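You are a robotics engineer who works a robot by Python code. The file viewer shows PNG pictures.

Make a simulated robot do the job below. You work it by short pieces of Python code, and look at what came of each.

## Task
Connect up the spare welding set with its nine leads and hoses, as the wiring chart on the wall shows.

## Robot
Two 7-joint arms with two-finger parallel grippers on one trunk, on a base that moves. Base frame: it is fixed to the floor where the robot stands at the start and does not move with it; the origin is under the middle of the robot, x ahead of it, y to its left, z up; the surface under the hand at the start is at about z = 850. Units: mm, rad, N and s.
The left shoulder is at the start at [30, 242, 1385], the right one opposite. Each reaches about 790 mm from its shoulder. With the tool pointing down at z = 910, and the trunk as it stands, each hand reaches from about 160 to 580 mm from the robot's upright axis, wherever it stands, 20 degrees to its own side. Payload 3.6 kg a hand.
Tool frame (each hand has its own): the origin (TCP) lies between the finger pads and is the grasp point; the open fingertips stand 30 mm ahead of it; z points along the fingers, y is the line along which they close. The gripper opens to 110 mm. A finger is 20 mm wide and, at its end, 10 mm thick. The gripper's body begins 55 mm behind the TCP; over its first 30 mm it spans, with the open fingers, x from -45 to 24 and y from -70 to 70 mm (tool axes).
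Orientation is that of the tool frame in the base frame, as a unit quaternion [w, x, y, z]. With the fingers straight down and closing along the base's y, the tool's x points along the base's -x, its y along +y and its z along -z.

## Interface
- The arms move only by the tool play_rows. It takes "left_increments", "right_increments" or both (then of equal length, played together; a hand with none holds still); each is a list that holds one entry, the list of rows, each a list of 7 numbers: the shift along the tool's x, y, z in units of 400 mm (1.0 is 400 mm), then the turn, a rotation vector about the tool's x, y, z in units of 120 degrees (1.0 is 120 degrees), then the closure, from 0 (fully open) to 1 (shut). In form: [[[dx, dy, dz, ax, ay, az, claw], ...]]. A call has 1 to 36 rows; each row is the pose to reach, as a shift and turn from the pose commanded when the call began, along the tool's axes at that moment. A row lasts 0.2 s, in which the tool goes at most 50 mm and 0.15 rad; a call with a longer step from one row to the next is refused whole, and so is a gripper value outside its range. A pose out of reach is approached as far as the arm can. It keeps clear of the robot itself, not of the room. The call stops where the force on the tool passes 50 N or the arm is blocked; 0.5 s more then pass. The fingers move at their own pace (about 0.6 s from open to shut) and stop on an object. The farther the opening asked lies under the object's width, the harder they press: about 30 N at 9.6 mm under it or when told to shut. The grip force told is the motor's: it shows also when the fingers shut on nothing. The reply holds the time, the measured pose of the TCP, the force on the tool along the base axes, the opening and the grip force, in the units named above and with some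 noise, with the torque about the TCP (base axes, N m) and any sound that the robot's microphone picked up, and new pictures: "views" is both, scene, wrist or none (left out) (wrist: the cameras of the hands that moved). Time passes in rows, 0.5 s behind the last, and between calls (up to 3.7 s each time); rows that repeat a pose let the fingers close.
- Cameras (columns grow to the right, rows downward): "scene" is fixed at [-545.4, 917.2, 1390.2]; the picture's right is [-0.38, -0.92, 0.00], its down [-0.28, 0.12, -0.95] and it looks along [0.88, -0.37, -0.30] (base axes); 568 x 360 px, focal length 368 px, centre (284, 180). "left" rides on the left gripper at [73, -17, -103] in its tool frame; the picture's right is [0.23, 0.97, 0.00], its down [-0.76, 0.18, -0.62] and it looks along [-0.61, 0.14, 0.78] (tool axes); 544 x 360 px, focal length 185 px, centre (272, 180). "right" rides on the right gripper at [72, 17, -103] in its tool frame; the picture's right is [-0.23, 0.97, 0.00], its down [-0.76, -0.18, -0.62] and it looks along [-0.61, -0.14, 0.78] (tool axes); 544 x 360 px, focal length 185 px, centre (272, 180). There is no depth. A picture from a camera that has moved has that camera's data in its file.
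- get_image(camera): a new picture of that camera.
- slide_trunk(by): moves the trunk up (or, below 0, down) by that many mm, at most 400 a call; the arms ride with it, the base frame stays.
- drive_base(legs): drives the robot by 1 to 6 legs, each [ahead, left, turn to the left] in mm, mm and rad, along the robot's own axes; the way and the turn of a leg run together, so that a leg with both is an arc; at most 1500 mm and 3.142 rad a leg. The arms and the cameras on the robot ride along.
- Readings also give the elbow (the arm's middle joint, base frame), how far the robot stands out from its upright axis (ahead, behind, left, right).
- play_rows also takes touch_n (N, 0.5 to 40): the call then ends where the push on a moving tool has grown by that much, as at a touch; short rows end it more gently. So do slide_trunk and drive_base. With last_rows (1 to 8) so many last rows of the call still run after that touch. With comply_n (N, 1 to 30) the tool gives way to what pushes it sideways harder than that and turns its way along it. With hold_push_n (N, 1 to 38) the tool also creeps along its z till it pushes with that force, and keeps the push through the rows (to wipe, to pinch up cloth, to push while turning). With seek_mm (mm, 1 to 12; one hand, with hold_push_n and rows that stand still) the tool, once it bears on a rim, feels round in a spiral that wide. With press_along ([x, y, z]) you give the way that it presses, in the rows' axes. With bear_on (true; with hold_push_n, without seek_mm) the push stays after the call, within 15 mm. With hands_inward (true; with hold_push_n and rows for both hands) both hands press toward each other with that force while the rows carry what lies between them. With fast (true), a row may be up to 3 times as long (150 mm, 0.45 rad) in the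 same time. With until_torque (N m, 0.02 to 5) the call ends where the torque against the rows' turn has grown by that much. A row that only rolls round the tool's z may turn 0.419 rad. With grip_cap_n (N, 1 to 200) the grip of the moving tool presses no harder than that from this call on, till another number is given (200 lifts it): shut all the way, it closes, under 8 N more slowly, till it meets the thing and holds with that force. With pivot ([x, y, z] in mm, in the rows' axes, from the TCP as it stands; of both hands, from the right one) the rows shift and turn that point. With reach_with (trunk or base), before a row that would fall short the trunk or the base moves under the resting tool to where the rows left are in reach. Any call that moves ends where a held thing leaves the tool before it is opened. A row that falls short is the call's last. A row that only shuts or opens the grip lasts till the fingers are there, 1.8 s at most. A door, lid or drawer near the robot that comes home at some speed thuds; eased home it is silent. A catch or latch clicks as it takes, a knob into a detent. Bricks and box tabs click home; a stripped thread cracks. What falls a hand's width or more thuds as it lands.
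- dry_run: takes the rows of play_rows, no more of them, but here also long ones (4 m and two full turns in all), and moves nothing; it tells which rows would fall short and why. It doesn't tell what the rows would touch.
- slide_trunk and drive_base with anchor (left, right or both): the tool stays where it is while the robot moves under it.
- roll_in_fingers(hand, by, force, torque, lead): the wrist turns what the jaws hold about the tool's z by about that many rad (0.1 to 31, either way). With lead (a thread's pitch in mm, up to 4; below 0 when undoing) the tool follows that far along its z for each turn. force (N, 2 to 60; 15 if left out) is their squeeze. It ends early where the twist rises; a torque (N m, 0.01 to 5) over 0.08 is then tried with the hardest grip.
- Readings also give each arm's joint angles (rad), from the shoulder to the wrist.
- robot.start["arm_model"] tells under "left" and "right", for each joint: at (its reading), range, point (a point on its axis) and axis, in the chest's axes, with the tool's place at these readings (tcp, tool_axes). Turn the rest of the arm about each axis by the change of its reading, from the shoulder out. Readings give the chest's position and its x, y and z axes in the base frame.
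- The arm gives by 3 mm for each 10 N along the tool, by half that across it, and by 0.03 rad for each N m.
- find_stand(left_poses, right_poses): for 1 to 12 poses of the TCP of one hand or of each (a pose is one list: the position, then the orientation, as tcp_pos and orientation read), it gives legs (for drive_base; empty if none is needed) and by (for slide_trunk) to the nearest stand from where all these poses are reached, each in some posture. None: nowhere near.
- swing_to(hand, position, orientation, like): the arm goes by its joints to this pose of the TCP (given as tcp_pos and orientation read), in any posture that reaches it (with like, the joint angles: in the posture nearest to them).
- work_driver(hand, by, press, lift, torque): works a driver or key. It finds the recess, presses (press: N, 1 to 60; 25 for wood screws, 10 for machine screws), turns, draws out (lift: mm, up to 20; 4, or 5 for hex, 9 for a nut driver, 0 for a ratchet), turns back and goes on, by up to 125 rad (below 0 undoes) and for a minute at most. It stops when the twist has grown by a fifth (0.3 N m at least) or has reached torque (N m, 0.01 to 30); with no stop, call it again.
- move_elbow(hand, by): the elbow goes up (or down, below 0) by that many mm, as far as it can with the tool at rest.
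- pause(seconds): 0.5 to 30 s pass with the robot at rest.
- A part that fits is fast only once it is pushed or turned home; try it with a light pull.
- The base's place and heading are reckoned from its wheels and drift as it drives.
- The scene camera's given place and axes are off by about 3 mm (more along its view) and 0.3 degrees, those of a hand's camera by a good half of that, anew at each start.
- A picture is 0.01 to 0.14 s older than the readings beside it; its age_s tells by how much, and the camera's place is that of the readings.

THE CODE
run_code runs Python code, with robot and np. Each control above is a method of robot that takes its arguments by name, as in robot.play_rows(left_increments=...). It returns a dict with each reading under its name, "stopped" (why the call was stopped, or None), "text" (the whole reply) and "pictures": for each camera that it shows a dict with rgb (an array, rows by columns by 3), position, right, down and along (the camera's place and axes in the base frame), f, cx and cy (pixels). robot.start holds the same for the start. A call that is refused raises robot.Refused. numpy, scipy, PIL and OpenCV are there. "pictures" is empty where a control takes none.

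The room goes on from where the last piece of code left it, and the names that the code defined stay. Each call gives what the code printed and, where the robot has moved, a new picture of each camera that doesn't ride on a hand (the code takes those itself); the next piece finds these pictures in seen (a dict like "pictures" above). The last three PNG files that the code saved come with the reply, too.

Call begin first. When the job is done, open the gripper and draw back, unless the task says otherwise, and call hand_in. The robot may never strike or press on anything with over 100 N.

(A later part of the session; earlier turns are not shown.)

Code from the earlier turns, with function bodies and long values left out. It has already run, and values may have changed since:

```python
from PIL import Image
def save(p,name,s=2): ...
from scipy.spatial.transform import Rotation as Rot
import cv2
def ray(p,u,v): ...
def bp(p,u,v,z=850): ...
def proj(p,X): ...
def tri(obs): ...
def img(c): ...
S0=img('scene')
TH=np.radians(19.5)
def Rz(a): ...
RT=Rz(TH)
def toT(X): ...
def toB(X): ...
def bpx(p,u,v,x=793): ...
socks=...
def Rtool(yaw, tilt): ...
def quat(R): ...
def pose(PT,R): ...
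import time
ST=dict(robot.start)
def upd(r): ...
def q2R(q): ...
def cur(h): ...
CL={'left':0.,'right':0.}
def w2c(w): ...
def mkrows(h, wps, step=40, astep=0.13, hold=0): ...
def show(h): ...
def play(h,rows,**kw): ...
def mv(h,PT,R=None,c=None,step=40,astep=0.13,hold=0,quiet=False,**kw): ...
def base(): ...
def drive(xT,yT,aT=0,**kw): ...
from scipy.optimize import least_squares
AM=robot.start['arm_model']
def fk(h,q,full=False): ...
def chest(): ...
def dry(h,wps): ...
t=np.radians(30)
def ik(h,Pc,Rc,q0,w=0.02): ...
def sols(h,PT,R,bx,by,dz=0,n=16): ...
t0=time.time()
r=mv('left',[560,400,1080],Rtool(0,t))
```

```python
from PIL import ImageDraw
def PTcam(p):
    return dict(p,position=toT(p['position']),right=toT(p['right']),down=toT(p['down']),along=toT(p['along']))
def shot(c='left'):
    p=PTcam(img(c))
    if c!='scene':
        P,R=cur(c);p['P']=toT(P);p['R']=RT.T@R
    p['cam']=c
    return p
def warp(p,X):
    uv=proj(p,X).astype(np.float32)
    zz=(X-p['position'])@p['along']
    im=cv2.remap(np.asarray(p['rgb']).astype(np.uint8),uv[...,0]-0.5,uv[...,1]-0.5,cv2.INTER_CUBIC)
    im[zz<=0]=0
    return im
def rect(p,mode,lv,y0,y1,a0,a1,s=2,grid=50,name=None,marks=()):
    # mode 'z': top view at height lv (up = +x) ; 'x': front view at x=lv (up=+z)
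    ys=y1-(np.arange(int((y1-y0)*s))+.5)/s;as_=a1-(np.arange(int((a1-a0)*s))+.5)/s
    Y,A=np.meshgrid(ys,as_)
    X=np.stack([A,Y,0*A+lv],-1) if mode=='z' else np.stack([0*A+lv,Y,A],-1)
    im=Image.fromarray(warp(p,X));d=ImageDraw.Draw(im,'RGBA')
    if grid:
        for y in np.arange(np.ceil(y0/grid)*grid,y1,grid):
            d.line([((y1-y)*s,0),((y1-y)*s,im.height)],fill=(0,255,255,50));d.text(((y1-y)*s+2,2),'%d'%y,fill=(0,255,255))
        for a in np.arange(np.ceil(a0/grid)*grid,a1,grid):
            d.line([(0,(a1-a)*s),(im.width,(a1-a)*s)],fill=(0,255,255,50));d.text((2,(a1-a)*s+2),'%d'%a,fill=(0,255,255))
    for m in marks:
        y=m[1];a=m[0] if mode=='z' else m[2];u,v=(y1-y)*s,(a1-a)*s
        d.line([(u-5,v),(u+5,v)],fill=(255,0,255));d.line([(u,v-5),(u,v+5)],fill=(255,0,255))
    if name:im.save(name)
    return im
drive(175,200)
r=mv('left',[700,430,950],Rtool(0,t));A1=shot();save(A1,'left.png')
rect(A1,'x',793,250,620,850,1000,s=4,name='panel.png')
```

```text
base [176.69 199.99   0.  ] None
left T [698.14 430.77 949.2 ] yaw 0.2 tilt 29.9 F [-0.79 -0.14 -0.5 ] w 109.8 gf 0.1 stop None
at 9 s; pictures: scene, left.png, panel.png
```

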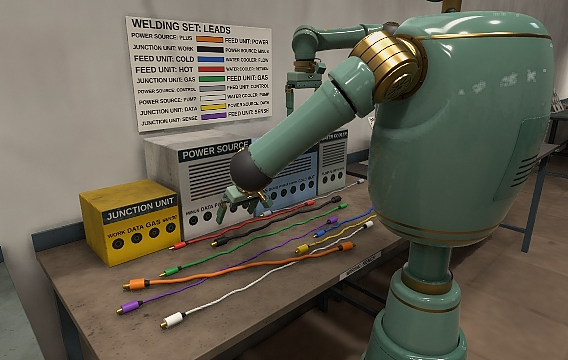

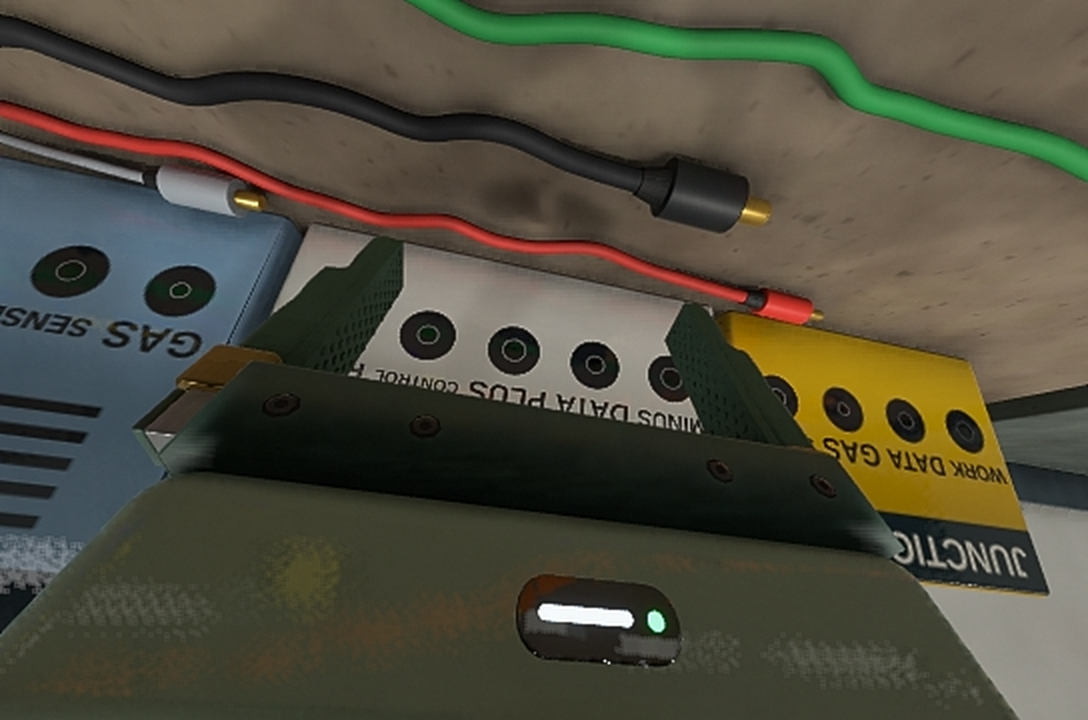

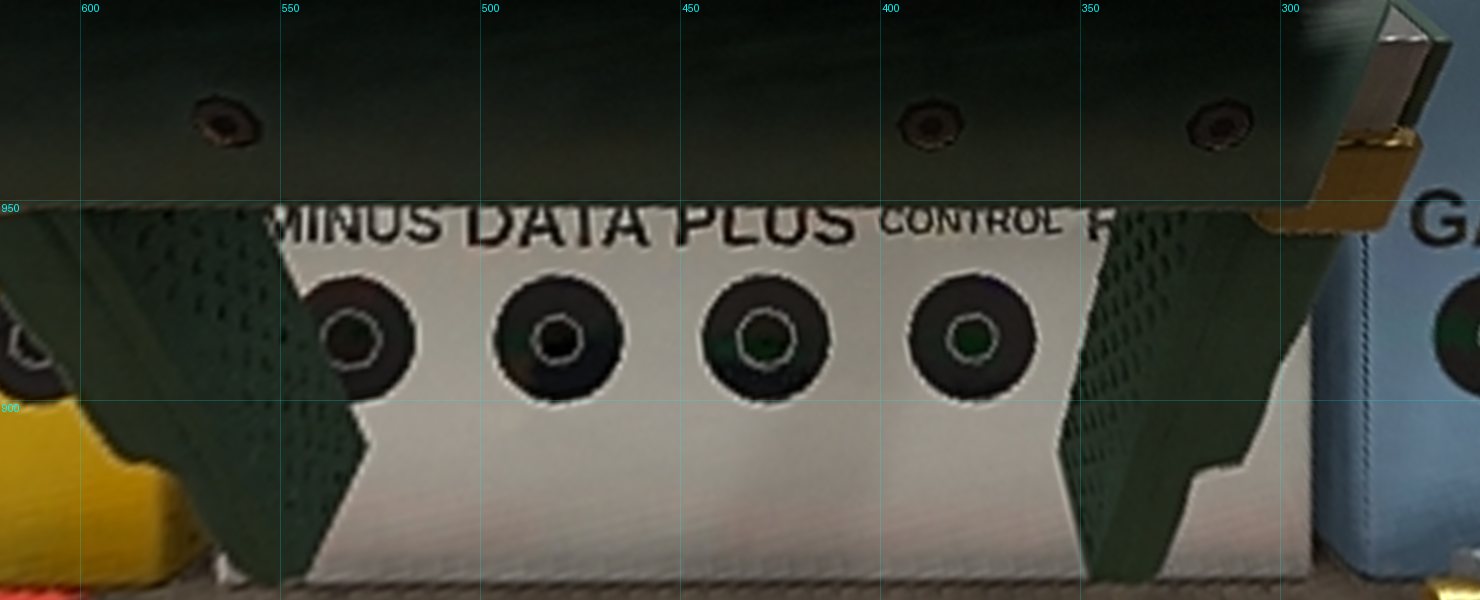

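```python
from scipy import ndimage as ndi
SK={k:bpx(S0,u/3,v/3) for k,(u,v) in socks.items()}
for k in SK: SK[k][2]=915;SK[k][1]-=3
def findsock(p,X,rad=16,search=9,dbg=None):
    s=4;H=32;g=(np.arange(2*H*s)+.5)/s-H
    Y,Z=np.meshgrid(X[1]+g,X[2]+g)
    XX=np.stack([0*Y+X[0],Y,Z],-1);uv=proj(p,XX)
    uc=proj(p,X)
    if not(8<uc[0]<2*p['cx']-8 and 8<uc[1]<2*p['cy']-8) or (X-p['position'])@p['along']<20:return None
    im=warp(p,XX).astype(np.float32).sum(-1)/3
    im=np.sqrt(ndi.gaussian_filter(im,1.2)+5)
    an=np.linspace(0,2*np.pi,72,endpoint=False);ca,sa=np.cos(an),np.sin(an)
    def samp(y,z): return ndi.map_coordinates(im,[(z+H)*s-.5,(y+H)*s-.5],order=1,mode='nearest')
    dd=np.arange(-search,search+.1,1.);DY,DZ=np.meshgrid(dd,dd)
    sc=np.clip(samp(DY[...,None]+(rad+1.5)*ca,DZ[...,None]+(rad+1.5)*sa)-samp(DY[...,None]+(rad-1.5)*ca,DZ[...,None]+(rad-1.5)*sa),-1,2).mean(-1)
    i=np.unravel_index(sc.argmax(),sc.shape);c=np.array([DY[i],DZ[i],rad])
    for it in range(2):
        rr=c[2]+np.arange(-2.5,2.51,.1)
        pr=samp(c[0]+rr[None]*ca[:,None],c[1]+rr[None]*sa[:,None])**2
        gr=np.gradient(pr,axis=1);j=gr.argmax(1);con=pr[:,-1]-pr[:,0]
        ok=(j>1)&(j<len(rr)-2)&(con>max(12,0.45*np.percentile(con,80)))
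        if ok.sum()<26:return None
        w=np.clip(gr-0.4*gr.max(1,keepdims=True),0,None);re=(w*rr).sum(1)/(w.sum(1)+1e-9)
        py=(c[0]+re*ca)[ok];pz=(c[1]+re*sa)[ok]
        f=least_squares(lambda c:np.hypot(py-c[0],pz-c[1])-c[2],c,loss='cauchy',f_scale=0.3);c=f.x
    inl=(np.abs(f.fun)<0.6).sum()
    C=np.array([X[0],X[1]+c[0],X[2]+c[1]])
    return dict(C=C,uv=proj(p,C),r=c[2],n=int(inl))
views=[A1]
for P,yw,tl in [([700,430,925],0,30),([700,360,930],0,30),([700,500,930],0,30),([640,430,960],0,30),([690,430,960],25,30),([690,430,960],-25,30),([720,430,960],0,15)]:
    mv('left',P,Rtool(np.radians(yw),np.radians(tl)),hold=2);views.append(shot())
OBS=[]
for i,p in enumerate(views):
    for k,X in SK.items():
        f=findsock(p,X)
        if f and f['n']>50 and np.linalg.norm(X-p['position'])<330: OBS.append((i,k,f['uv']));print(i,k,f['C'],round(f['r'],2),f['n'])
for k in SK:
    o=[(views[i],*uv) for i,kk,uv in OBS if kk==k]
    if len(o)>2:X,e=tri(o);print(k,X,np.abs(e).max())
```

```text
left T [701.34 431.12 926.2 ] yaw -0.4 tilt 30.3 F [ 0.12 -0.26  0.1 ] w 109.8 gf 0.1 stop None
left T [700.71 358.35 930.1 ] yaw 0.1 tilt 29.8 F [ 0.84 -0.62  0.1 ] w 109.8 gf 0.0 stop None
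left T [700.64 499.26 928.6 ] yaw 0.1 tilt 29.8 F [ 0.22 -0.29 -0.5 ] w 109.8 gf 0.1 stop None
left T [641.05 430.72 960.3 ] yaw 0.0 tilt 30.2 F [-0.73 -0.27 -0.6 ] w 109.8 gf 0.1 stop None
left T [687.7  430.64 960.1 ] yaw 25.0 tilt 30.2 F [ 0.44  0.06 -0.4 ] w 109.8 gf 0.0 stop None
left T [689.35 429.32 959.8 ] yaw -25.2 tilt 30.2 F [ 0.12 -0.26  0.2 ] w 109.8 gf 0.1 stop None
left T [720.95 431.38 960.  ] yaw 0.5 tilt 14.7 F [ 0.62 -0.64  0.5 ] w 109.8 gf 0.1 stop None
0 P_DATA [793.   480.32 915.27] 15.95 72
0 P_PLUS [793.   428.45 915.36] 15.88 72
0 P_CONTROL [793.   376.87 915.56] 15.84 72
0 F_GAS [793.   245.79 915.99] 15.83 72
0 F_SENSE [793.   194.84 916.19] 15.77 72
1 F_GAS [793.   245.35 915.11] 15.87 72
1 F_SENSE [793.   194.34 915.21] 15.8 72
2 P_PLUS [793.   427.99 914.41] 15.93 55
2 P_CONTROL [793.   376.26 914.35] 15.89 55
2 P_PUMP [793.   324.72 914.41] 15.79 55
2 F_SENSE [793.   193.74 914.51] 15.81 61
2 F_POWER [793.   142.94 914.58] 15.72 72
3 J_DATA [793.   716.45 913.74] 16.24 56
3 P_MINUS [793.   532.18 914.34] 16.07 53
3 P_DATA [793.   480.07 914.63] 16.08 53
3 P_PUMP [793.   324.97 914.96] 15.86 68
4 P_MINUS [793.   531.67 913.78] 16.01 72
4 P_DATA [793.   479.82 913.91] 15.91 72
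4 P_PLUS [793.   427.91 913.99] 15.89 72
4 P_CONTROL [793.   376.2  914.08] 15.89 72
5 P_MINUS [793.   531.29 914.65] 16.0 72
5 P_DATA [793.   479.22 914.85] 16.02 72
5 P_PLUS [793.   427.   915.05] 15.89 72
5 P_PUMP [793.   323.72 915.45] 15.83 72
6 J_SENSE [793.   609.67 916.02] 16.07 72
6 P_MINUS [793.   531.6  916.38] 15.97 57
6 P_PLUS [793.   428.35 916.84] 15.78 72
6 P_CONTROL [793.   376.99 917.09] 15.71 72
6 P_PUMP [793.   325.87 917.2 ] 15.69 72
7 J_GAS [793.   662.8  914.55] 16.2 72
7 P_DATA [793.   479.78 915.66] 15.92 72
7 P_PLUS [793.   427.92 915.95] 15.84 72
7 P_CONTROL [793.   376.43 916.31] 15.79 72
7 F_GAS [793.   245.95 917.06] 15.74 72
7 F_SENSE [793.   195.36 917.25] 15.61 51
P_MINUS [795.33 532.68 913.83] 1.2
P_DATA [794.85 480.38 914.  ] 0.5
P_PLUS [795.19 428.16 914.23] 1.1
P_CONTROL [795.3  376.14 914.38] 1.1
P_PUMP [795.03 323.92 914.67] 1.0
F_GAS [797.22 242.02 913.99] 0.3
F_SENSE [796.85 190.6  914.05] 0.8
at 19 s; pictures: scene
```

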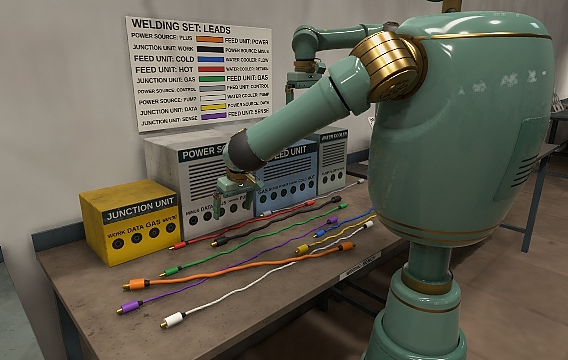

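```python
for i in range(4):
    r=upd(robot.pause(seconds=0.5));p=shot();f=findsock(p,np.array([795,428,914.]))
    print(ST['left_tcp_pos'],ST['left_orientation'],p['position'],p['along']*100,f['C'],f['uv'], p['R'].T@(p['position']-p['P']))
SY=dict(J_WORK=770,J_DATA=718,J_GAS=666,J_SENSE=614,P_MINUS=532,P_DATA=480,P_PLUS=428,P_CONTROL=376,P_PUMP=324,F_GAS=242,F_SENSE=190,F_POWER=138,F_CONTROL=86,F_COLD=34,F_HOT=-18,W_PUMP=-100,W_FLOW=-152,W_RETURN=-204)
REG=np.array([794.8,0,914.2,0.011]) # x at y=428, dy, z, yaw
def sockpos(k,reg=None):
    reg=REG if reg is None else reg
    y=SY[k]-428
    return np.array([reg[0]-y*np.sin(reg[3]),428+reg[1]+y*np.cos(reg[3]),reg[2]])
def camR(p): return np.stack([p['right'],p['down'],p['along']],1)
def adj(p,d):
    C=camR(p);C2=C@Rot.from_rotvec(d[3:6]).as_matrix()
    return dict(p,position=p['position']+C@d[:3],right=C2[:,0],down=C2[:,1],along=C2[:,2])
def ba(views,OBS):
    n=len(views)
    def f(x):
        he=x[:6];reg=x[6:10];V=x[10:].reshape(n,6);ps=[adj(p,he+V[i]) for i,p in enumerate(views)]
        r=[(proj(ps[i],sockpos(k,reg))-uv)/0.15 for i,k,uv in OBS]
        return np.r_[np.ravel(r),he[:3]/1.8,he[3:]/0.003,(V[:,:3]/0.4).ravel(),(V[:,3:]/0.002).ravel()]
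    s=least_squares(f,np.r_[np.zeros(6),REG,np.zeros(6*n)],x_scale='jac');
    sd=np.sqrt(np.diag(np.linalg.inv(s.jac.T@s.jac)))
    print('he',s.x[:3],s.x[3:6]*1000,'sd',sd[:3],sd[3:6]*1000,'reg',s.x[6:9],s.x[9],sd[6:9],'rms',np.sqrt(np.mean(s.fun[:2*len(OBS)]**2)))
    return s
s=ba(views,OBS);print(s.x[10:].reshape(-1,6)*[1,1,1,1000,1000,1000])
mv('left',[680,330,1020],Rtool(0,0));p=shot()
rect(p,'z',860,0,660,560,820,s=2.4,name='top.png')
```

```text
[535.6, 647.1, 959.8] [0.126, -0.171, 0.977, 0.022] [ 623.54  412.73 1042.6 ] [ 78.42  14.61 -60.3 ] [795.   427.99 914.43] [257.78 179.93] [  73.27  -17.87 -104.81]
[535.6, 647.2, 959.8] [0.126, -0.171, 0.977, 0.022] [ 623.57  412.83 1042.5 ] [ 78.43  14.62 -60.3 ] [795.   428.03 914.38] [257.76 179.92] [  73.29  -17.87 -104.72]
[535.7, 647.2, 959.8] [0.126, -0.171, 0.977, 0.022] [ 623.67  412.79 1042.5 ] [ 78.43  14.62 -60.3 ] [795.   428.01 914.42] [257.77 179.9 ] [  73.29  -17.87 -104.72]
[535.7, 647.1, 959.8] [0.126, -0.171, 0.977, 0.022] [ 623.63  412.7  1042.5 ] [ 78.43  14.61 -60.3 ] [795.   427.96 914.39] [257.82 179.9 ] [  73.29  -17.87 -104.72]
he [-3.9  -1.31  2.71] [2.2  3.71 1.11] sd [0.75 1.23 0.94] [2.23 2.16 1.24] reg [797.84  -2.47 911.53] 0.005250016808308681 [0.81 0.79 1.31] rms 1.4923614564281558
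[[ 0.33 -0.13 -0.14  1.51 -2.43  0.47]
 [-0.06 -0.04 -0.13  0.31 -1.22  0.06]
 [ 0.41  0.22 -0.53 -0.15 -3.64 -1.66]
 [-0.38  0.01  0.59 -0.69  2.85  0.16]
 [ 0.01  0.29  0.34 -1.92 -0.24 -0.6 ]
 [-0.14 -0.28  0.39  0.89 -1.48  1.87]
 [-0.63 -0.44  0.08  2.52  8.22 -0.32]
 [ 0.26  0.31 -0.47 -1.48 -0.4   0.52]]
left T [ 679.13  328.86 1020.8 ] yaw 0.1 tilt 0.3 F [ 0.31 -0.32 -0.3 ] w 109.8 gf 0.1 stop None
at 22 s; pictures: scene, top.png
```

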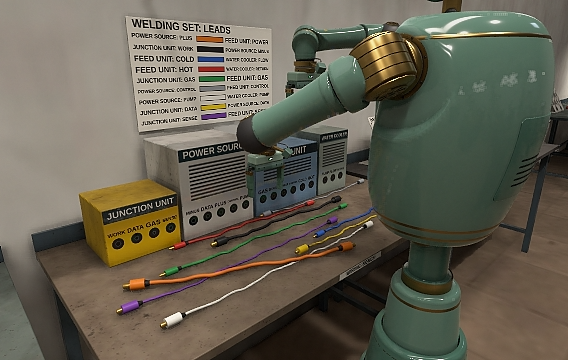

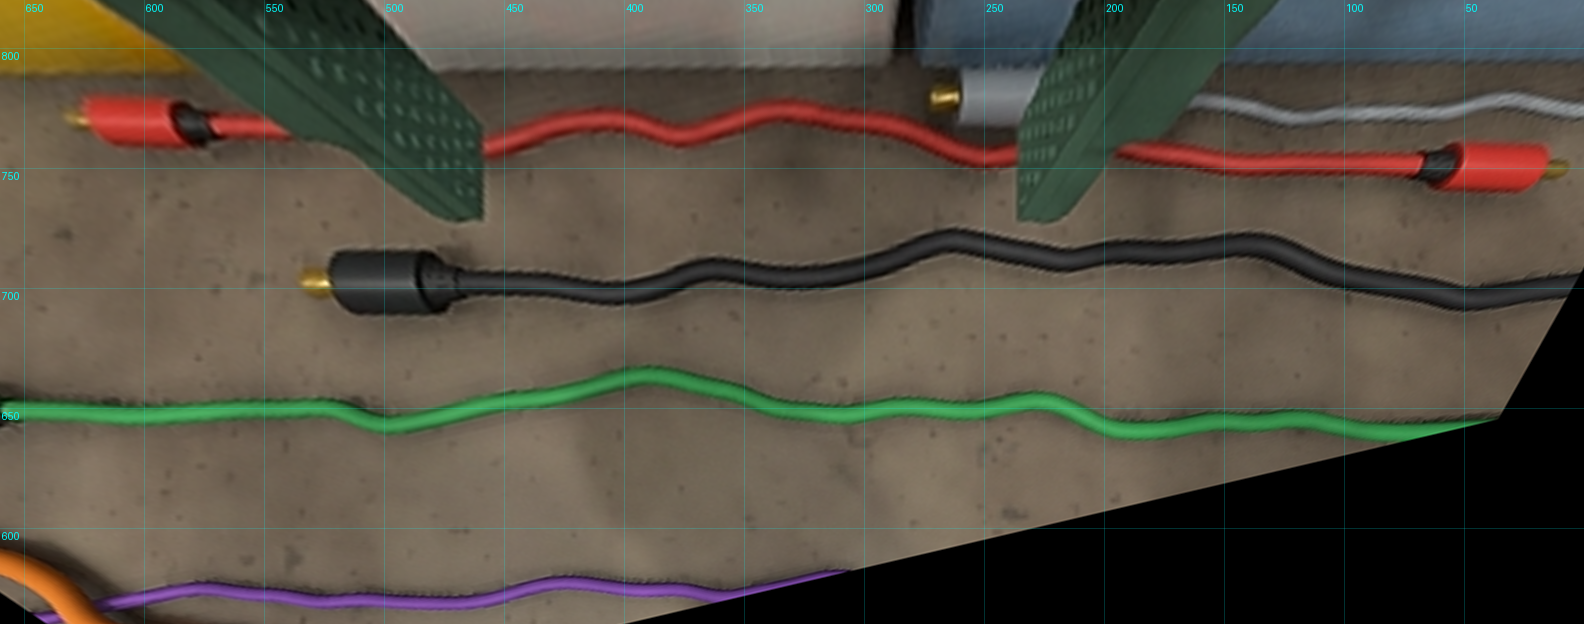

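```python
for p in views: print(p['R'].T@(p['position']-p['P']),p['R'].T@p['along']*100,p['age_s'])
def still(c='left',s=0.5):
    upd(robot.pause(seconds=s));return shot(c)
views=[]
for P,yw,tl in [([720,430,960],0,15),([700,430,925],0,30),([700,380,930],0,30),([700,480,930],0,30),([640,430,960],0,30),([690,430,960],30,30),([690,430,960],-30,30),([740,430,930],0,30),([720,400,980],0,0),([700,400,940],0,40)]:
    mv('left',P,Rtool(np.radians(yw),np.radians(tl)),quiet=True);views.append(still())
OBS=[]
for i,p in enumerate(views):
    for k in SY:
        X=sockpos(k);f=findsock(p,X)
        if f and f['n']>60 and np.linalg.norm(X-p['position'])<380: OBS.append((i,k,f['uv']));print(i,k,f['C']-X,round(f['r'],2),f['n'])
s=ba(views,OBS);print(s.x[10:].reshape(-1,6)*[1,1,1,1000,1000,1000])
for p in views: print(p['R'].T@(p['position']-p['P']),p['R'].T@p['along']*100,p['age_s'])
```

```text
[  71.49  -15.3  -103.96] [-60.7   13.82  78.26] 0.048
[  73.74  -17.63 -103.74] [-60.68  14.23  78.2 ] 0.03
[  73.59  -16.32 -103.41] [-60.7   14.3   78.17] 0.028
[  74.17  -16.99 -105.23] [-60.73  14.18  78.17] 0.026
[  74.82  -15.86 -104.1 ] [-60.52  14.22  78.33] 0.024
[  73.96  -15.86 -104.64] [-60.68  13.92  78.26] 0.021
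[  71.02  -17.71 -105.03] [-60.55  14.36  78.27] 0.018
[  73.21  -17.73 -104.79] [-60.62  14.08  78.28] 0.049
0 J_DATA [ 0.   -4.92  1.52] 16.1 72
0 J_GAS [ 0.   -4.49  1.42] 16.09 72
0 P_DATA [0.   0.26 1.14] 16.04 72
0 P_PLUS [0.   0.09 1.09] 15.99 72
0 P_CONTROL [ 0.   -0.03  1.06] 15.98 72
0 F_GAS [0.   0.45 0.87] 16.07 72
1 J_DATA [ 0.   -2.62  0.84] 16.16 72
1 J_GAS [ 0.   -2.69  0.73] 16.16 72
1 F_GAS [ 0.   -0.13 -0.24] 16.19 72
1 F_SENSE [ 0.   -0.71 -0.33] 16.16 63
2 J_GAS [ 0.   -4.96 -0.31] 16.02 72
2 J_SENSE [ 0.   -4.54 -0.38] 16.03 72
2 F_SENSE [ 0.    0.11 -0.91] 16.13 72
2 F_POWER [ 0.   -0.32 -0.98] 16.09 64
3 J_WORK [ 0.   -2.65  0.91] 16.15 72
3 J_DATA [ 0.   -2.7   0.82] 16.12 72
3 F_GAS [0.   0.02 0.3 ] 16.15 72
4 P_MINUS [ 0.    0.46 -0.32] 16.07 72
4 P_DATA [ 0.    0.47 -0.31] 16.06 72
4 P_PLUS [ 0.    0.3  -0.41] 16.0 72
4 P_CONTROL [ 0.    0.07 -0.43] 16.03 72
4 F_SENSE [ 0.    0.22 -0.61] 16.05 72
5 J_SENSE [ 0.   -5.44 -0.35] 16.03 71
5 P_MINUS [ 0.   -0.97 -0.58] 15.99 71
5 P_DATA [ 0.   -0.79 -0.81] 16.01 72
5 P_PLUS [ 0.   -0.74 -0.85] 15.95 72
5 P_PUMP [ 0.   -0.69 -1.18] 16.0 72
6 J_SENSE [ 0.   -2.03  0.67] 16.06 72
6 P_MINUS [0.   2.28 0.41] 16.0 72
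6 P_PLUS [0.   2.36 0.13] 15.94 72
6 P_CONTROL [ 0.    2.33 -0.05] 15.93 72
6 P_PUMP [ 0.    2.37 -0.15] 15.89 72
7 J_DATA [ 0.   -2.72  0.17] 16.16 72
7 J_GAS [ 0.   -2.57  0.06] 16.15 72
7 J_SENSE [ 0.   -2.4   0.07] 16.11 72
7 P_DATA [ 0.    1.57 -0.12] 16.14 72
7 P_PLUS [ 0.    1.26 -0.16] 16.12 72
7 P_CONTROL [ 0.    0.89 -0.22] 16.13 65
7 F_GAS [ 0.    0.67 -0.36] 16.2 72
8 J_GAS [ 0.   -5.11  1.53] 16.12 66
8 J_SENSE [ 0.   -4.62  1.53] 16.05 70
8 P_DATA [ 0.   -0.03  1.37] 16.03 71
8 P_PLUS [ 0.   -0.01  1.27] 16.03 72
8 P_CONTROL [ 0.   -0.08  1.31] 15.99 72
8 F_SENSE [0.   0.48 1.31] 16.02 71
9 J_GAS [ 0.   -4.28 -0.95] 16.06 72
9 J_SENSE [ 0.   -3.91 -1.1 ] 16.01 72
9 P_DATA [ 0.    0.55 -1.22] 16.02 72
9 P_PLUS [ 0.    0.49 -1.32] 16.04 72
9 P_CONTROL [ 0.    0.44 -1.38] 16.03 72
9 F_GAS [ 0.    1.15 -1.6 ] 16.08 72
9 F_SENSE [ 0.    0.88 -1.67] 16.08 72
he [-2.72  1.1   2.75] [1.31 5.7  0.2 ] sd [0.63 0.76 0.66] [2.01 1.83 1.09] reg [799.08  -0.08 913.22] 0.0076973437783113404 [0.59 0.66 0.74] rms 2.0330511792804953
[[ 0.64  0.03  0.17  0.38 -0.47  0.98]
 [ 0.37 -0.14  0.84  1.93 -1.15 -1.18]
 [ 0.47  0.11 -0.59 -0.41  0.3  -0.48]
 [ 0.28 -0.31  0.77  2.5  -1.34  0.12]
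 [ 0.33  0.11  0.28  0.06 -1.99  0.18]
 [-0.76 -0.09 -0.3  -1.81  0.76 -0.16]
 [-1.54  0.03 -0.09 -0.06  6.32 -1.17]
 [ 0.1  -0.13  0.45  0.9  -1.5   0.42]
 [ 0.07  0.3  -0.54 -2.27  1.37  1.61]
 [-0.08  0.14 -0.85 -0.64  0.23 -0.22]]
[  72.84  -17.14 -103.78] [-60.66  14.18  78.23] 0.034
[  73.58  -16.44 -104.05] [-60.77  14.38  78.12] 0.032
[  73.45  -16.71 -102.13] [-60.82  14.21  78.1 ] 0.03
[  72.99  -16.09 -104.48] [-60.65  14.14  78.24] 0.027
[  73.34  -16.01 -103.97] [-60.44  14.12  78.41] 0.025
[  72.97  -16.91 -103.49] [-60.8   14.09  78.13] 0.039
[  72.96  -16.17 -104.46] [-60.52  14.27  78.31] 0.034
[  73.45  -15.45 -104.4 ] [-60.85  14.12  78.1 ] 0.048
[  72.08  -15.34 -103.18] [-60.67  14.1   78.24] 0.045
[  73.77  -15.78 -103.76] [-60.77  13.99  78.17] 0.042
at 40 s; pictures: scene
```

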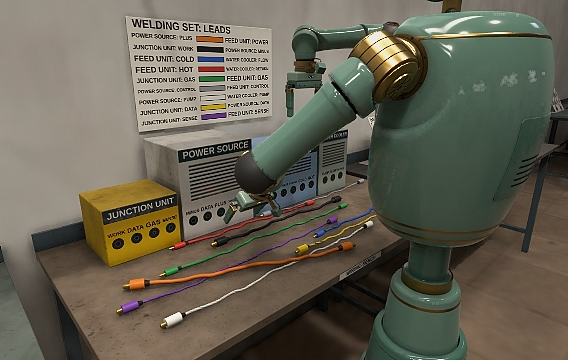

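```python
def ba(views,OBS,sp=0.4,sr=0.001):
    n=len(views)
    def f(x):
        he=x[:6];reg=x[6:10];u=dict(J=x[10:12],F=x[12:14],P=[0,0],W=[0,0]);V=x[14:].reshape(n,6);ps=[adj(p,he+V[i]) for i,p in enumerate(views)]
        r=[(proj(ps[i],sockpos(k,reg)+[*u[k[0]],0])-uv)/0.08 for i,k,uv in OBS]
        return np.r_[np.ravel(r),he[:3]/1.8,he[3:]/0.003,(V[:,:3]/sp).ravel(),(V[:,3:]/sr).ravel()]
    s=least_squares(f,np.r_[np.zeros(6),REG,np.zeros(4+6*n)],x_scale='jac');
    sd=np.sqrt(np.diag(np.linalg.inv(s.jac.T@s.jac)))
    print('he',s.x[:3],s.x[3:6]*1000,'sd',sd[:3],sd[3:6]*1000,'reg',s.x[6:9],s.x[9],sd[6:9],'units',s.x[10:14],'rms',np.sqrt(np.mean(s.fun[:2*len(OBS)]**2)),s.cost)
    print(s.x[14:].reshape(-1,6)*[1,1,1,1000,1000,1000])
    return s
s=ba(views,OBS)
Cm=Rot.from_matrix([p['R'].T@camR(p) for p in views]).mean().as_matrix();cm=np.mean([p['R'].T@(p['position']-p['P']) for p in views],0)
v2=[]
for p in views:
    C=p['R']@Cm;v2.append(dict(p,position=p['P']+p['R']@cm,right=C[:,0],down=C[:,1],along=C[:,2]))
s2=ba(v2,OBS)
print(cm,Cm)
```

```text
he [-0.76  0.97  3.06] [-0.13  3.44 -1.91] sd [0.58 0.68 0.53] [1.36 1.34 0.72] reg [797.3    1.1  913.98] 0.012495065057501665 [0.48 0.58 0.68] units [ 0.18 -3.99 -0.03  1.11] rms 0.2960547090853955 25.711966052611206
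[[ 0.41 -0.35  0.14  0.48  0.31  0.25]
 [ 0.07 -0.18  0.95  0.54 -0.31 -0.74]
 [ 0.28  0.38 -0.29 -0.65  0.88  0.02]
 [-0.02 -0.55  0.65  0.84 -0.37  0.39]
 [-0.03  0.08  0.05 -0.19  0.01  0.39]
 [-0.16  0.53 -0.71 -0.07 -0.5  -0.97]
 [-0.29 -0.21 -0.33  0.   -0.66 -0.97]
 [-0.68 -0.22  0.3  -0.08  0.67  0.52]
 [ 0.43  0.11 -0.08 -0.17  0.19  0.57]
 [-0.06  0.47 -0.54 -0.71  0.16  0.34]]
he [-1.43  2.92  1.82] [ 2.47  1.81 -0.54] sd [0.57 0.68 0.53] [1.36 1.34 0.72] reg [796.89   0.07 915.9 ] 0.010111892748427274 [0.48 0.58 0.68] units [ 0.15 -4.   -0.05  1.24] rms 0.29500333797695183 32.6568430709231
[[-0.58 -0.57 -0.1   0.66  0.71 -1.13]
 [ 0.19 -0.06  0.45 -0.04  1.04  0.3 ]
 [ 0.07 -0.29  0.63  0.26  0.83  0.49]
 [-0.07 -0.15  0.4   0.31 -0.5   0.03]
 [ 0.19 -0.36 -0.1   0.63  0.17  0.35]
 [-0.62  0.52 -0.7  -1.04 -1.43  0.43]
 [-0.25  0.25 -0.35 -0.03 -0.32  0.95]
 [-0.16  0.35 -0.19 -0.17  0.41 -2.58]
 [ 0.97 -0.02  0.52  0.06  0.56  0.98]
 [ 0.2   0.46 -0.48 -0.36 -1.26  0.14]]
[  73.15  -16.2  -103.77] [[ 0.23 -0.76 -0.61]
 [ 0.97  0.18  0.14]
 [-0.   -0.62  0.78]]
at 40 s; pictures: none, as the robot has not moved
```

```python
for k in SY:
    if k[0]=='J':SY[k]-=4
    if k[0] in 'FW':SY[k]+=1.15
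REG=np.array([797.3,1.0,914.0,0.0118])
HE={'left':s.x[:6].copy(),'right':np.zeros(6),'scene':np.zeros(6)}
def shot(c='left'):
    p=adj(PTcam(img(c)),HE[c])
    if c!='scene':
        P,R=cur(c);p['P']=toT(P);p['R']=RT.T@R
    p['cam']=c
    return p
def crop(p,uv,w=60,h=40,s=10,name=None,pts=None):
    u0=int(round(uv[0]-w));v0=int(round(uv[1]-h))
    im=Image.fromarray(p['rgb'].astype(np.uint8)).crop((u0,v0,u0+2*w,v0+2*h)).resize((2*w*s,2*h*s),Image.BICUBIC)
    d=ImageDraw.Draw(im,'RGBA')
    for u in range((u0//10+1)*10,u0+2*w,10): d.line([((u-u0)*s,0),((u-u0)*s,8)],fill=(0,255,255));d.text(((u-u0)*s+2,8),str(u),fill=(0,255,255))
    for v in range((v0//10+1)*10,v0+2*h,10): d.line([(0,(v-v0)*s),(8,(v-v0)*s)],fill=(0,255,255));d.text((10,(v-v0)*s-4),str(v),fill=(0,255,255))
    if pts is not None:
        for u,v in pts:
            x,y=(u-u0)*s,(v-v0)*s;d.ellipse([x-1,y-1,x+1,y+1],fill=(255,0,255))
    if name:im.save(name)
    return im
mv('left',[600,400,905],Rtool(0,t),c=1,hold=3)
pc=still();crop(pc,(272,140),70,50,8,'closed.png')
r=mv('left',[600,400,875],None,step=2,touch_n=3)
print(r['text'])
r=upd(robot.pause(seconds=0.5));show('left')
mv('left',[600,400,930],None)
```

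```text
left T [600.   400.49 906.7 ] yaw -0.6 tilt 29.7 F [ 0.43  0.91 -0.7 ] w 0.0 gf 22.5 stop None
left T [599.63 400.94 881.2 ] yaw -0.6 tilt 29.7 F [-0.23 -0.66  1.7 ] w 0.0 gf 22.8 stop stopped in row 15 (left hand): the force on the tool changed by as much as was asked; the commanded pose now lies on the row's line, as far along as the tool got
t: 45.3
left_tcp_pos: [431.4, 578.1, 881.2]
left_orientation: [0.253, -0.159, 0.953, 0.042]
left_ft_force: [0.0, -0.7, 1.7]
left_wrist_torque: [-0.01, -0.01, 0.01]
left_grip_width: 0.0
left_grip_force: 22.8
left_joint angles: [0.548, 0.665, -1.279, 1.642, 0.536, -1.178, 1.538]
left_elbow: [119.8, 693.0, 1158.2]
right_tcp_pos: [520.4, 409.2, 1265.3]
right_orientation: [-0.001, -0.171, 0.985, 0.0]
right_ft_force: [0.3, 0.2, 0.6]
right_wrist_torque: [-0.02, -0.03, 0.0]
right_grip_width: 110.1
right_grip_force: 0.1
right_joint angles: [1.904, 0.134, -1.754, 1.422, -1.806, 1.789, -2.454]
right_elbow: [497.1, 122.6, 1471.4]
left joints allow a turn about the tool's z of: [5.411, -2.443]
trunk travel left (down, up): [-497.0, 266.0]
robot x, y, heading: [99.7, 247.3, 0.344]
stands out: [507.0, 316.0, 485.0, 320.0]
chest position: [110.5, 252.0, 1384.2]
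chest axes: [[0.9409, 0.3374, -0.0288], [-0.3376, 0.9413, 0.0], [0.0272, 0.0097, 0.9996]]
stopped in row 15 (left hand): the force on the tool changed by as much as was asked; the commanded pose now lies on the row's line, as far along as the tool got
left T [599.63 400.94 881.2 ] yaw -0.6 tilt 29.7 F [-0.77 -0.68  1.9 ] w 0.0 gf 22.7 stop None
left T [600.41 398.96 930.4 ] yaw -0.5 tilt 29.7 F [ 0.28 -0.1  -0.2 ] w 0.0 gf 22.3 stop None
at 47 s; pictures: scene, closed.png
```

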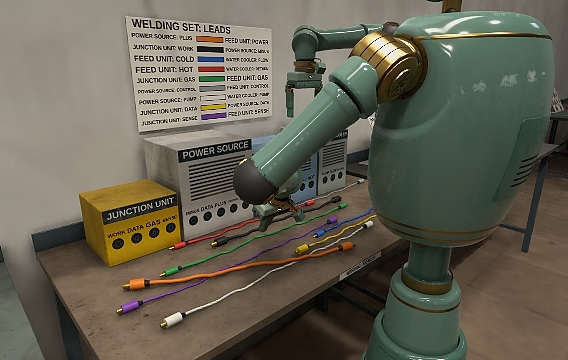

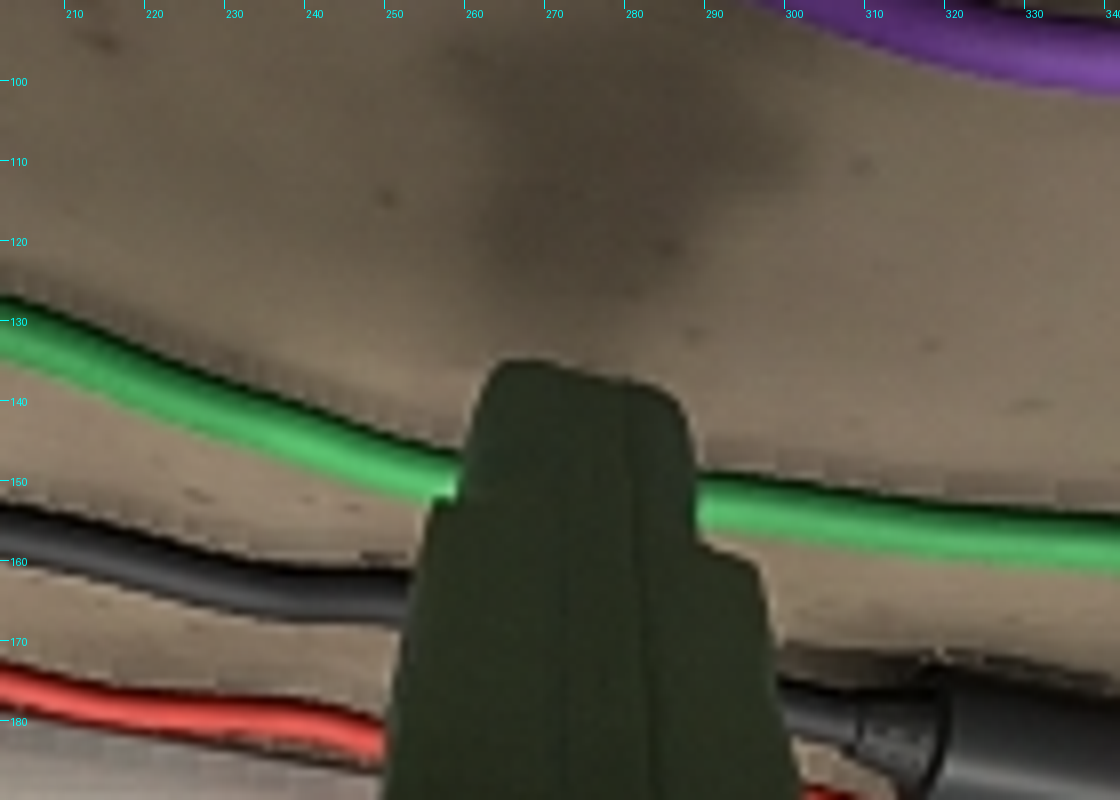

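```python
def T2(p,X): return p['P']+np.asarray(X)@p['R'].T
print(proj(pc,T2(pc,[[10,0,30],[7,0,30],[5,0,30],[10,10,30],[10,-10,30],[10,0,20]])))
D=np.radians
mv('left',[660,480,1000],Rtool(D(45),D(10)))
mv('left',[680,540,960],Rtool(D(90),D(0)));B1=still();print(ST['left_joint angles'],toT(ST['left_elbow']))
mv('left',[690,480,930],Rtool(D(90),D(30)));B2=still();print(ST['left_joint angles'],toT(ST['left_elbow']))
crop(B1,proj(B1,[704,502,866]),50,40,8,'a.png');crop(B2,proj(B2,[704,502,866]),50,40,8,'b.png')
rect(B1,'z',866,420,720,600,820,s=4,name='top.png',grid=20)
```

```text
[[274.15 138.48]
 [273.23 141.93]
 [272.63 144.18]
 [286.61 141.19]
 [261.42 135.71]
 [274.33 144.62]]
left T [659.67 479.71 999.7 ] yaw 45.2 tilt 10.2 F [-0.2   0.92  0.3 ] w 0.0 gf 22.9 stop None
left T [679.54 539.72 960.9 ] yaw 90.3 tilt 0.3 F [ 0.4  -0.67  1.  ] w 0.0 gf 22.6 stop None
[0.787, 0.632, -0.862, 1.161, 1.471, -1.745, 2.442] [ 400.34  611.65 1205.3 ]
left T [688.42 479.72 931.1 ] yaw 89.8 tilt 29.7 F [-0.73  0.05 -0.8 ] w 0.0 gf 22.5 stop None
[0.869, 0.302, -1.117, 0.939, 1.103, -1.953, 2.819] [ 442.47  511.33 1188.  ]
at 53 s; pictures: scene, a.png, b.png, top.png
```

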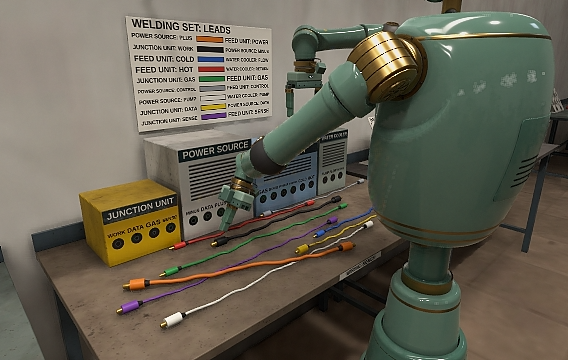

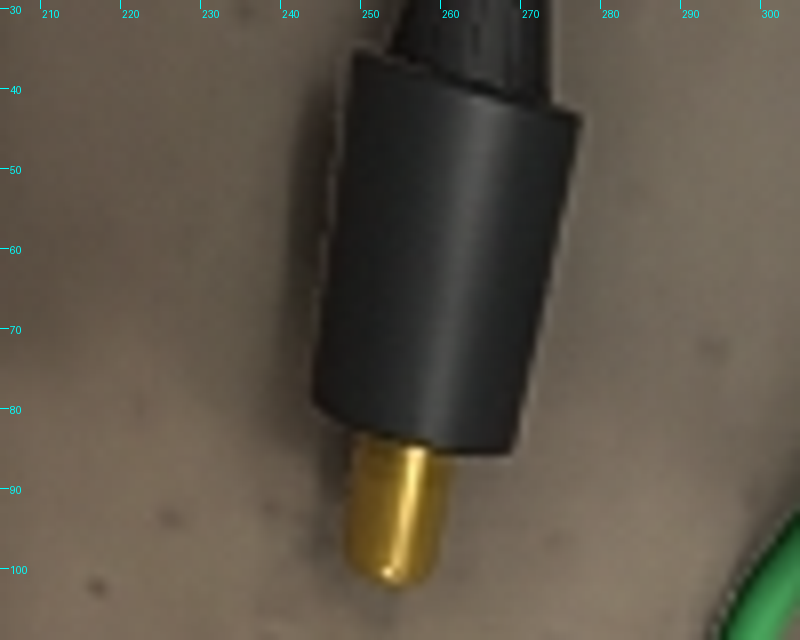

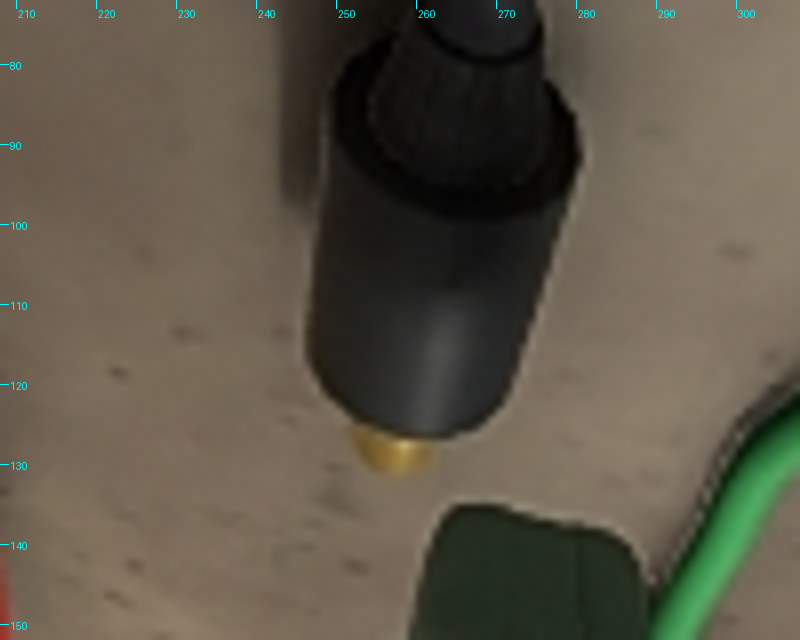

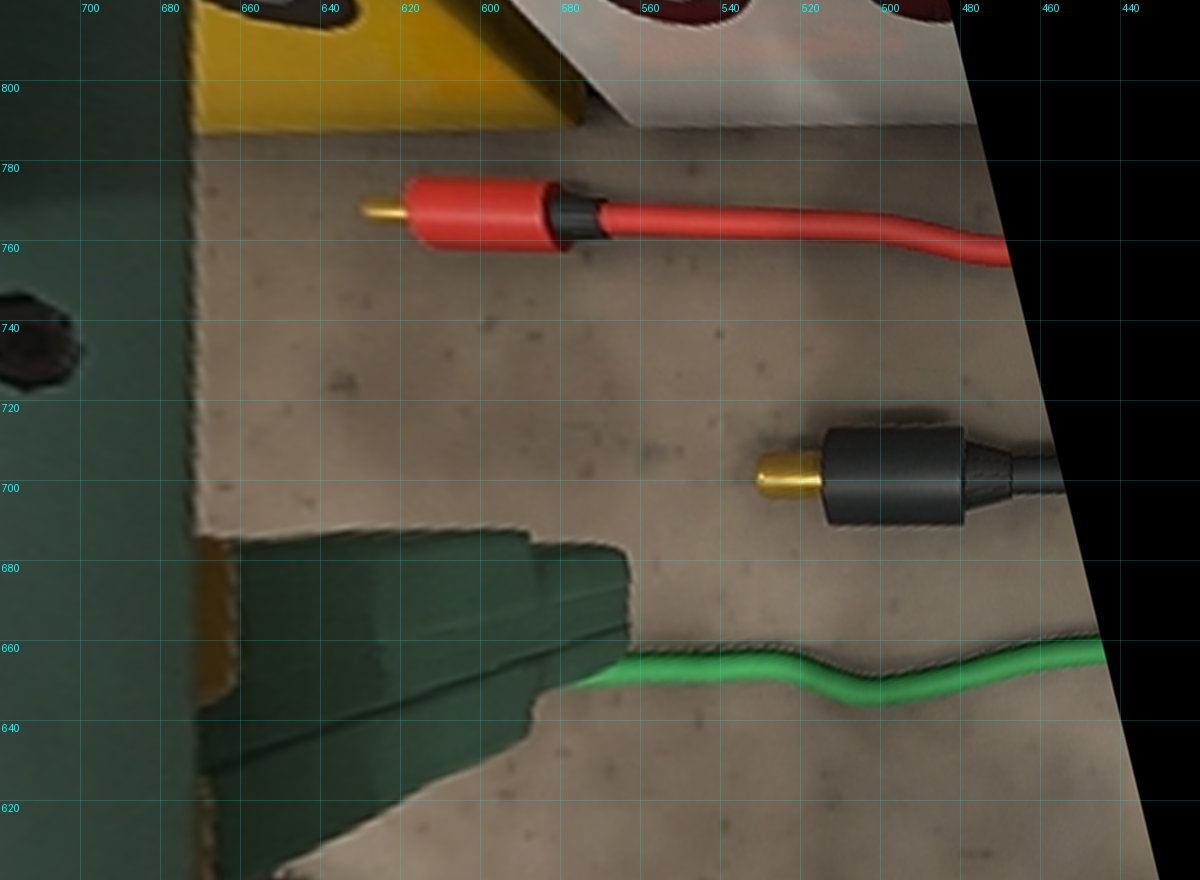

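```python
from scipy.optimize import minimize
def axvec(yaw,pitch=0): return np.array([np.cos(yaw)*np.cos(pitch),np.sin(yaw)*np.cos(pitch),np.sin(pitch)])
def sil(p,C,a,r,L,ns=14,ne=10):
    # silhouette points of a cylinder (3D) and 3D outward normals
    v=p['position']-C;s_=v@a;w=v-s_*a;d=np.linalg.norm(w);e1=w/d;e2=np.cross(a,e1);ph=np.arccos(min(r/d,.99))
    P=[];N=[]
    ts=np.linspace(-.46,.46,ns)*L
    for sg in(1,-1):
        n=np.cos(ph)*e1+sg*np.sin(ph)*e2
        P+=list(C+r*n+ts[:,None]*a);N+=[n]*ns
    for sg in(1,-1):
        far=(sg*s_<L/2)
        an=np.linspace(-ph,ph,ne+2)[1:-1] if far else np.linspace(ph,2*np.pi-ph,ne+2)[1:-1]
        n=np.cos(an)[:,None]*e1+np.sin(an)[:,None]*e2
        P+=list(C+sg*L/2*a+r*n)
        tg=np.cross(a,n);vv=(C+sg*L/2*a+r*n)-p['position'];nn=np.cross(tg,vv);nn/=np.linalg.norm(nn,axis=1,keepdims=True)
        nn*=np.sign(nn@(sg*a))[:,None];N+=list(nn)
    return np.array(P),np.array(N)
def feat(p):
    if 'ft' not in p:
        lab=cv2.cvtColor(p['rgb'].astype(np.float32)/255,cv2.COLOR_RGB2Lab);p['ft']=ndi.gaussian_filter(lab,(0.5,0.5,0))
    return p['ft']
def sampf(p,uv):
    f=feat(p);return np.stack([ndi.map_coordinates(f[...,i],[uv[...,1]-.5,uv[...,0]-.5],order=1,mode='nearest') for i in range(3)],-1)
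def escore(p,C,a,r,L,w=1.0):
    P,N=sil(p,C,a,r,L);uv=proj(p,P);n=proj(p,P+0.1*N)-uv;n/=np.linalg.norm(n,axis=1,keepdims=True)+1e-9
    g=np.linalg.norm(sampf(p,uv+w*n)-sampf(p,uv-w*n),axis=-1)
    return np.mean(np.sqrt(g+1))
def fitcyl(ps,x0,free,steps=None,ws=(2.5,1.0)):
    # x = x,y,z,yaw,pitch,r,L
    x=np.array(x0,float);sc=np.array([1,1,1,.04,.04,.5,1.]);free=list(free)
    for w in ws:
        def f(d):
            y=x.copy();y[free]+=d*sc[free];return -np.mean([escore(p,y[:3],axvec(y[3],y[4]),y[5],y[6],w) for p in ps])
        n=len(free);s=minimize(f,np.zeros(n),method='Nelder-Mead',options=dict(initial_simplex=np.r_[np.zeros((1,n)),np.eye(n)*w*.7],xatol=.03,fatol=1e-3,maxfev=500))
        x[free]+=s.x*sc[free]
    return x,-s.fun
def plugpts(p,x,rp=0,Lp=17):
    a=axvec(x[3],x[4]);P,_=sil(p,x[:3],a,x[5],x[6])
    P=list(P)+[x[:3]+a*(x[6]/2+Lp)]
    if rp:P+=list(sil(p,x[:3]+a*(x[6]/2+Lp/2),a,rp,Lp,6,0)[0])
    return proj(p,np.array(P))
def side(ims,name):
    W=sum(i.width for i in ims);o=Image.new('RGB',(W,max(i.height for i in ims)));u=0
    for i in ims:o.paste(i,(u,0));u+=i.width
    o.save(name)
x,sc=fitcyl([B1,B2],[701,497,866,D(90),0,12,35],[0,1,2,3,5,6]);print(x,sc)
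x,sc=fitcyl([B1,B2],x,[0,1,2,3,4,5,6],ws=(1,.7));print(x,sc,np.degrees(x[3:5]))
side([crop(p,proj(p,x[:3]),40,45,8,pts=plugpts(p,x,5.5)) for p in(B1,B2)],'a.png')
XB=x
x,sc=fitcyl([B1,B2],[766,599,863,D(90),0,9,35],[0,1,2,3,5,6]);print(x,sc)
```

```text
[701.37 496.16 861.34   1.57   0.    12.52  33.84] 4.262499809265137
[701.37 496.13 861.3    1.57  -0.01  12.57  33.8 ] 3.87957763671875 [89.97 -0.66]
[769.56 605.07 857.81   1.56   0.     8.81  26.3 ] 5.703009605407715
at 53 s; pictures: a.png
```

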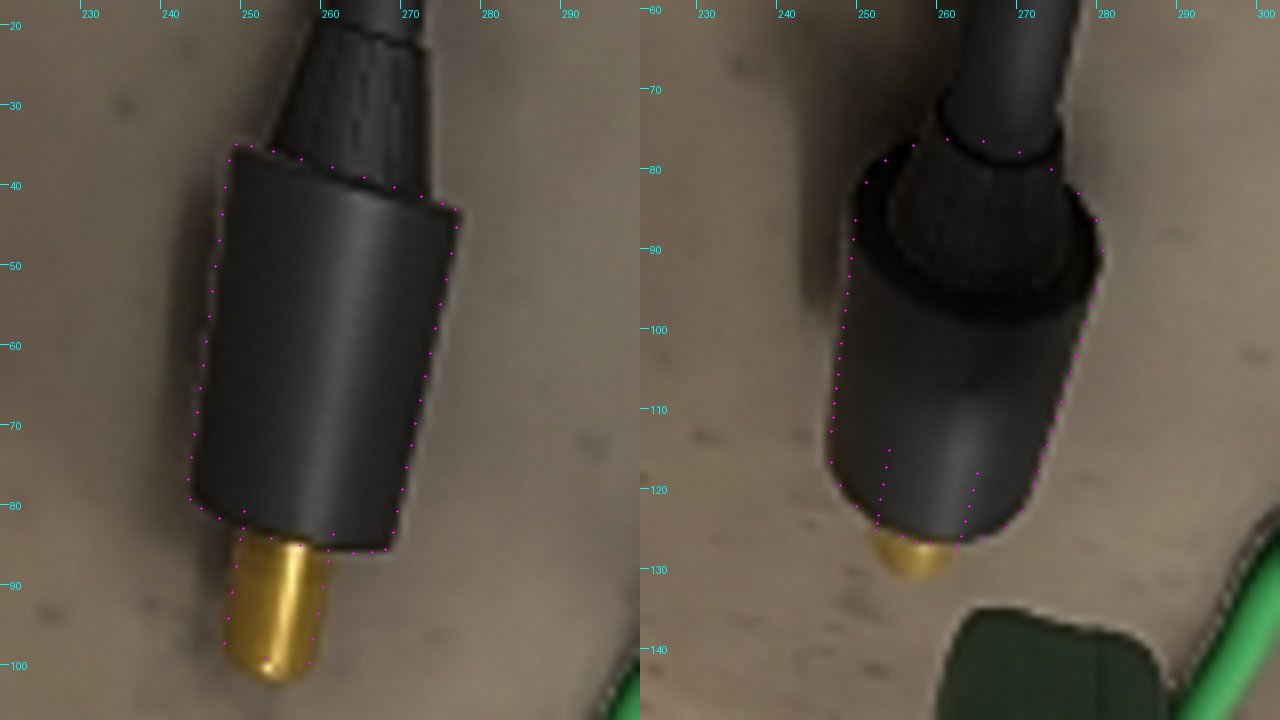

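```python
ZT=850.
DIM={'black':(12.5,34,5.7,18)}
def grip(h,w=None,hold=1,**kw):
    c=1. if w is None else w2c(w)
    r=play(h,[[0,0,0,0,0,0,c]]*hold,**kw);return r
def rel(h,d,step=10,hold=0,c=None,quiet=False,**kw):
    p0,R0=cur(h);v=R0.T@toB(np.array(d,float));n=max(1,int(np.ceil(np.linalg.norm(v)/step)))
    rows=[[float(x) for x in v*i/n/400]+[0,0,0,CL[h] if c is None else c] for i in range(1,n+1)]
    r=play(h,rows+[rows[-1]]*hold,**kw)
    if not quiet or r['stopped']:show(h)
    return r
FWD=14.5
def graspP(x,z=883.5): 
    return np.array([x[0]-FWD*np.cos(x[3]),x[1]-FWD*np.sin(x[3]),z])
h='left'
G=graspP(XB)
mv(h,G+[0,0,30],Rtool(XB[3],t),c=w2c(42));p=still()
x,sc=fitcyl([p],[*XB[:2],ZT+12.5,XB[3],0,12.5,34],[0,1,3]);print(x,sc)
a=crop(p,proj(p,x[:3]),60,45,6,pts=plugpts(p,x,5.7,18))
G=graspP(x)
mv(h,G,Rtool(x[3],t),step=8,touch_n=4);p=still()
b=crop(p,proj(p,x[:3]),60,45,6,pts=plugpts(p,x,5.7,18));side([a,b],'a.png')
```

```text
left T [701.79 481.24 913.  ] yaw 89.8 tilt 30.2 F [-0.06  0.13 -0.2 ] w 42.0 gf 0.0 stop None
[702.1  496.26 862.5    1.56   0.    12.5   34.  ] 4.463446140289307
left T [702.02 483.39 884.1 ] yaw 89.9 tilt 29.5 F [0.56 0.97 0.  ] w 42.0 gf 0.1 stop None
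at 57 s; pictures: scene, a.png
```

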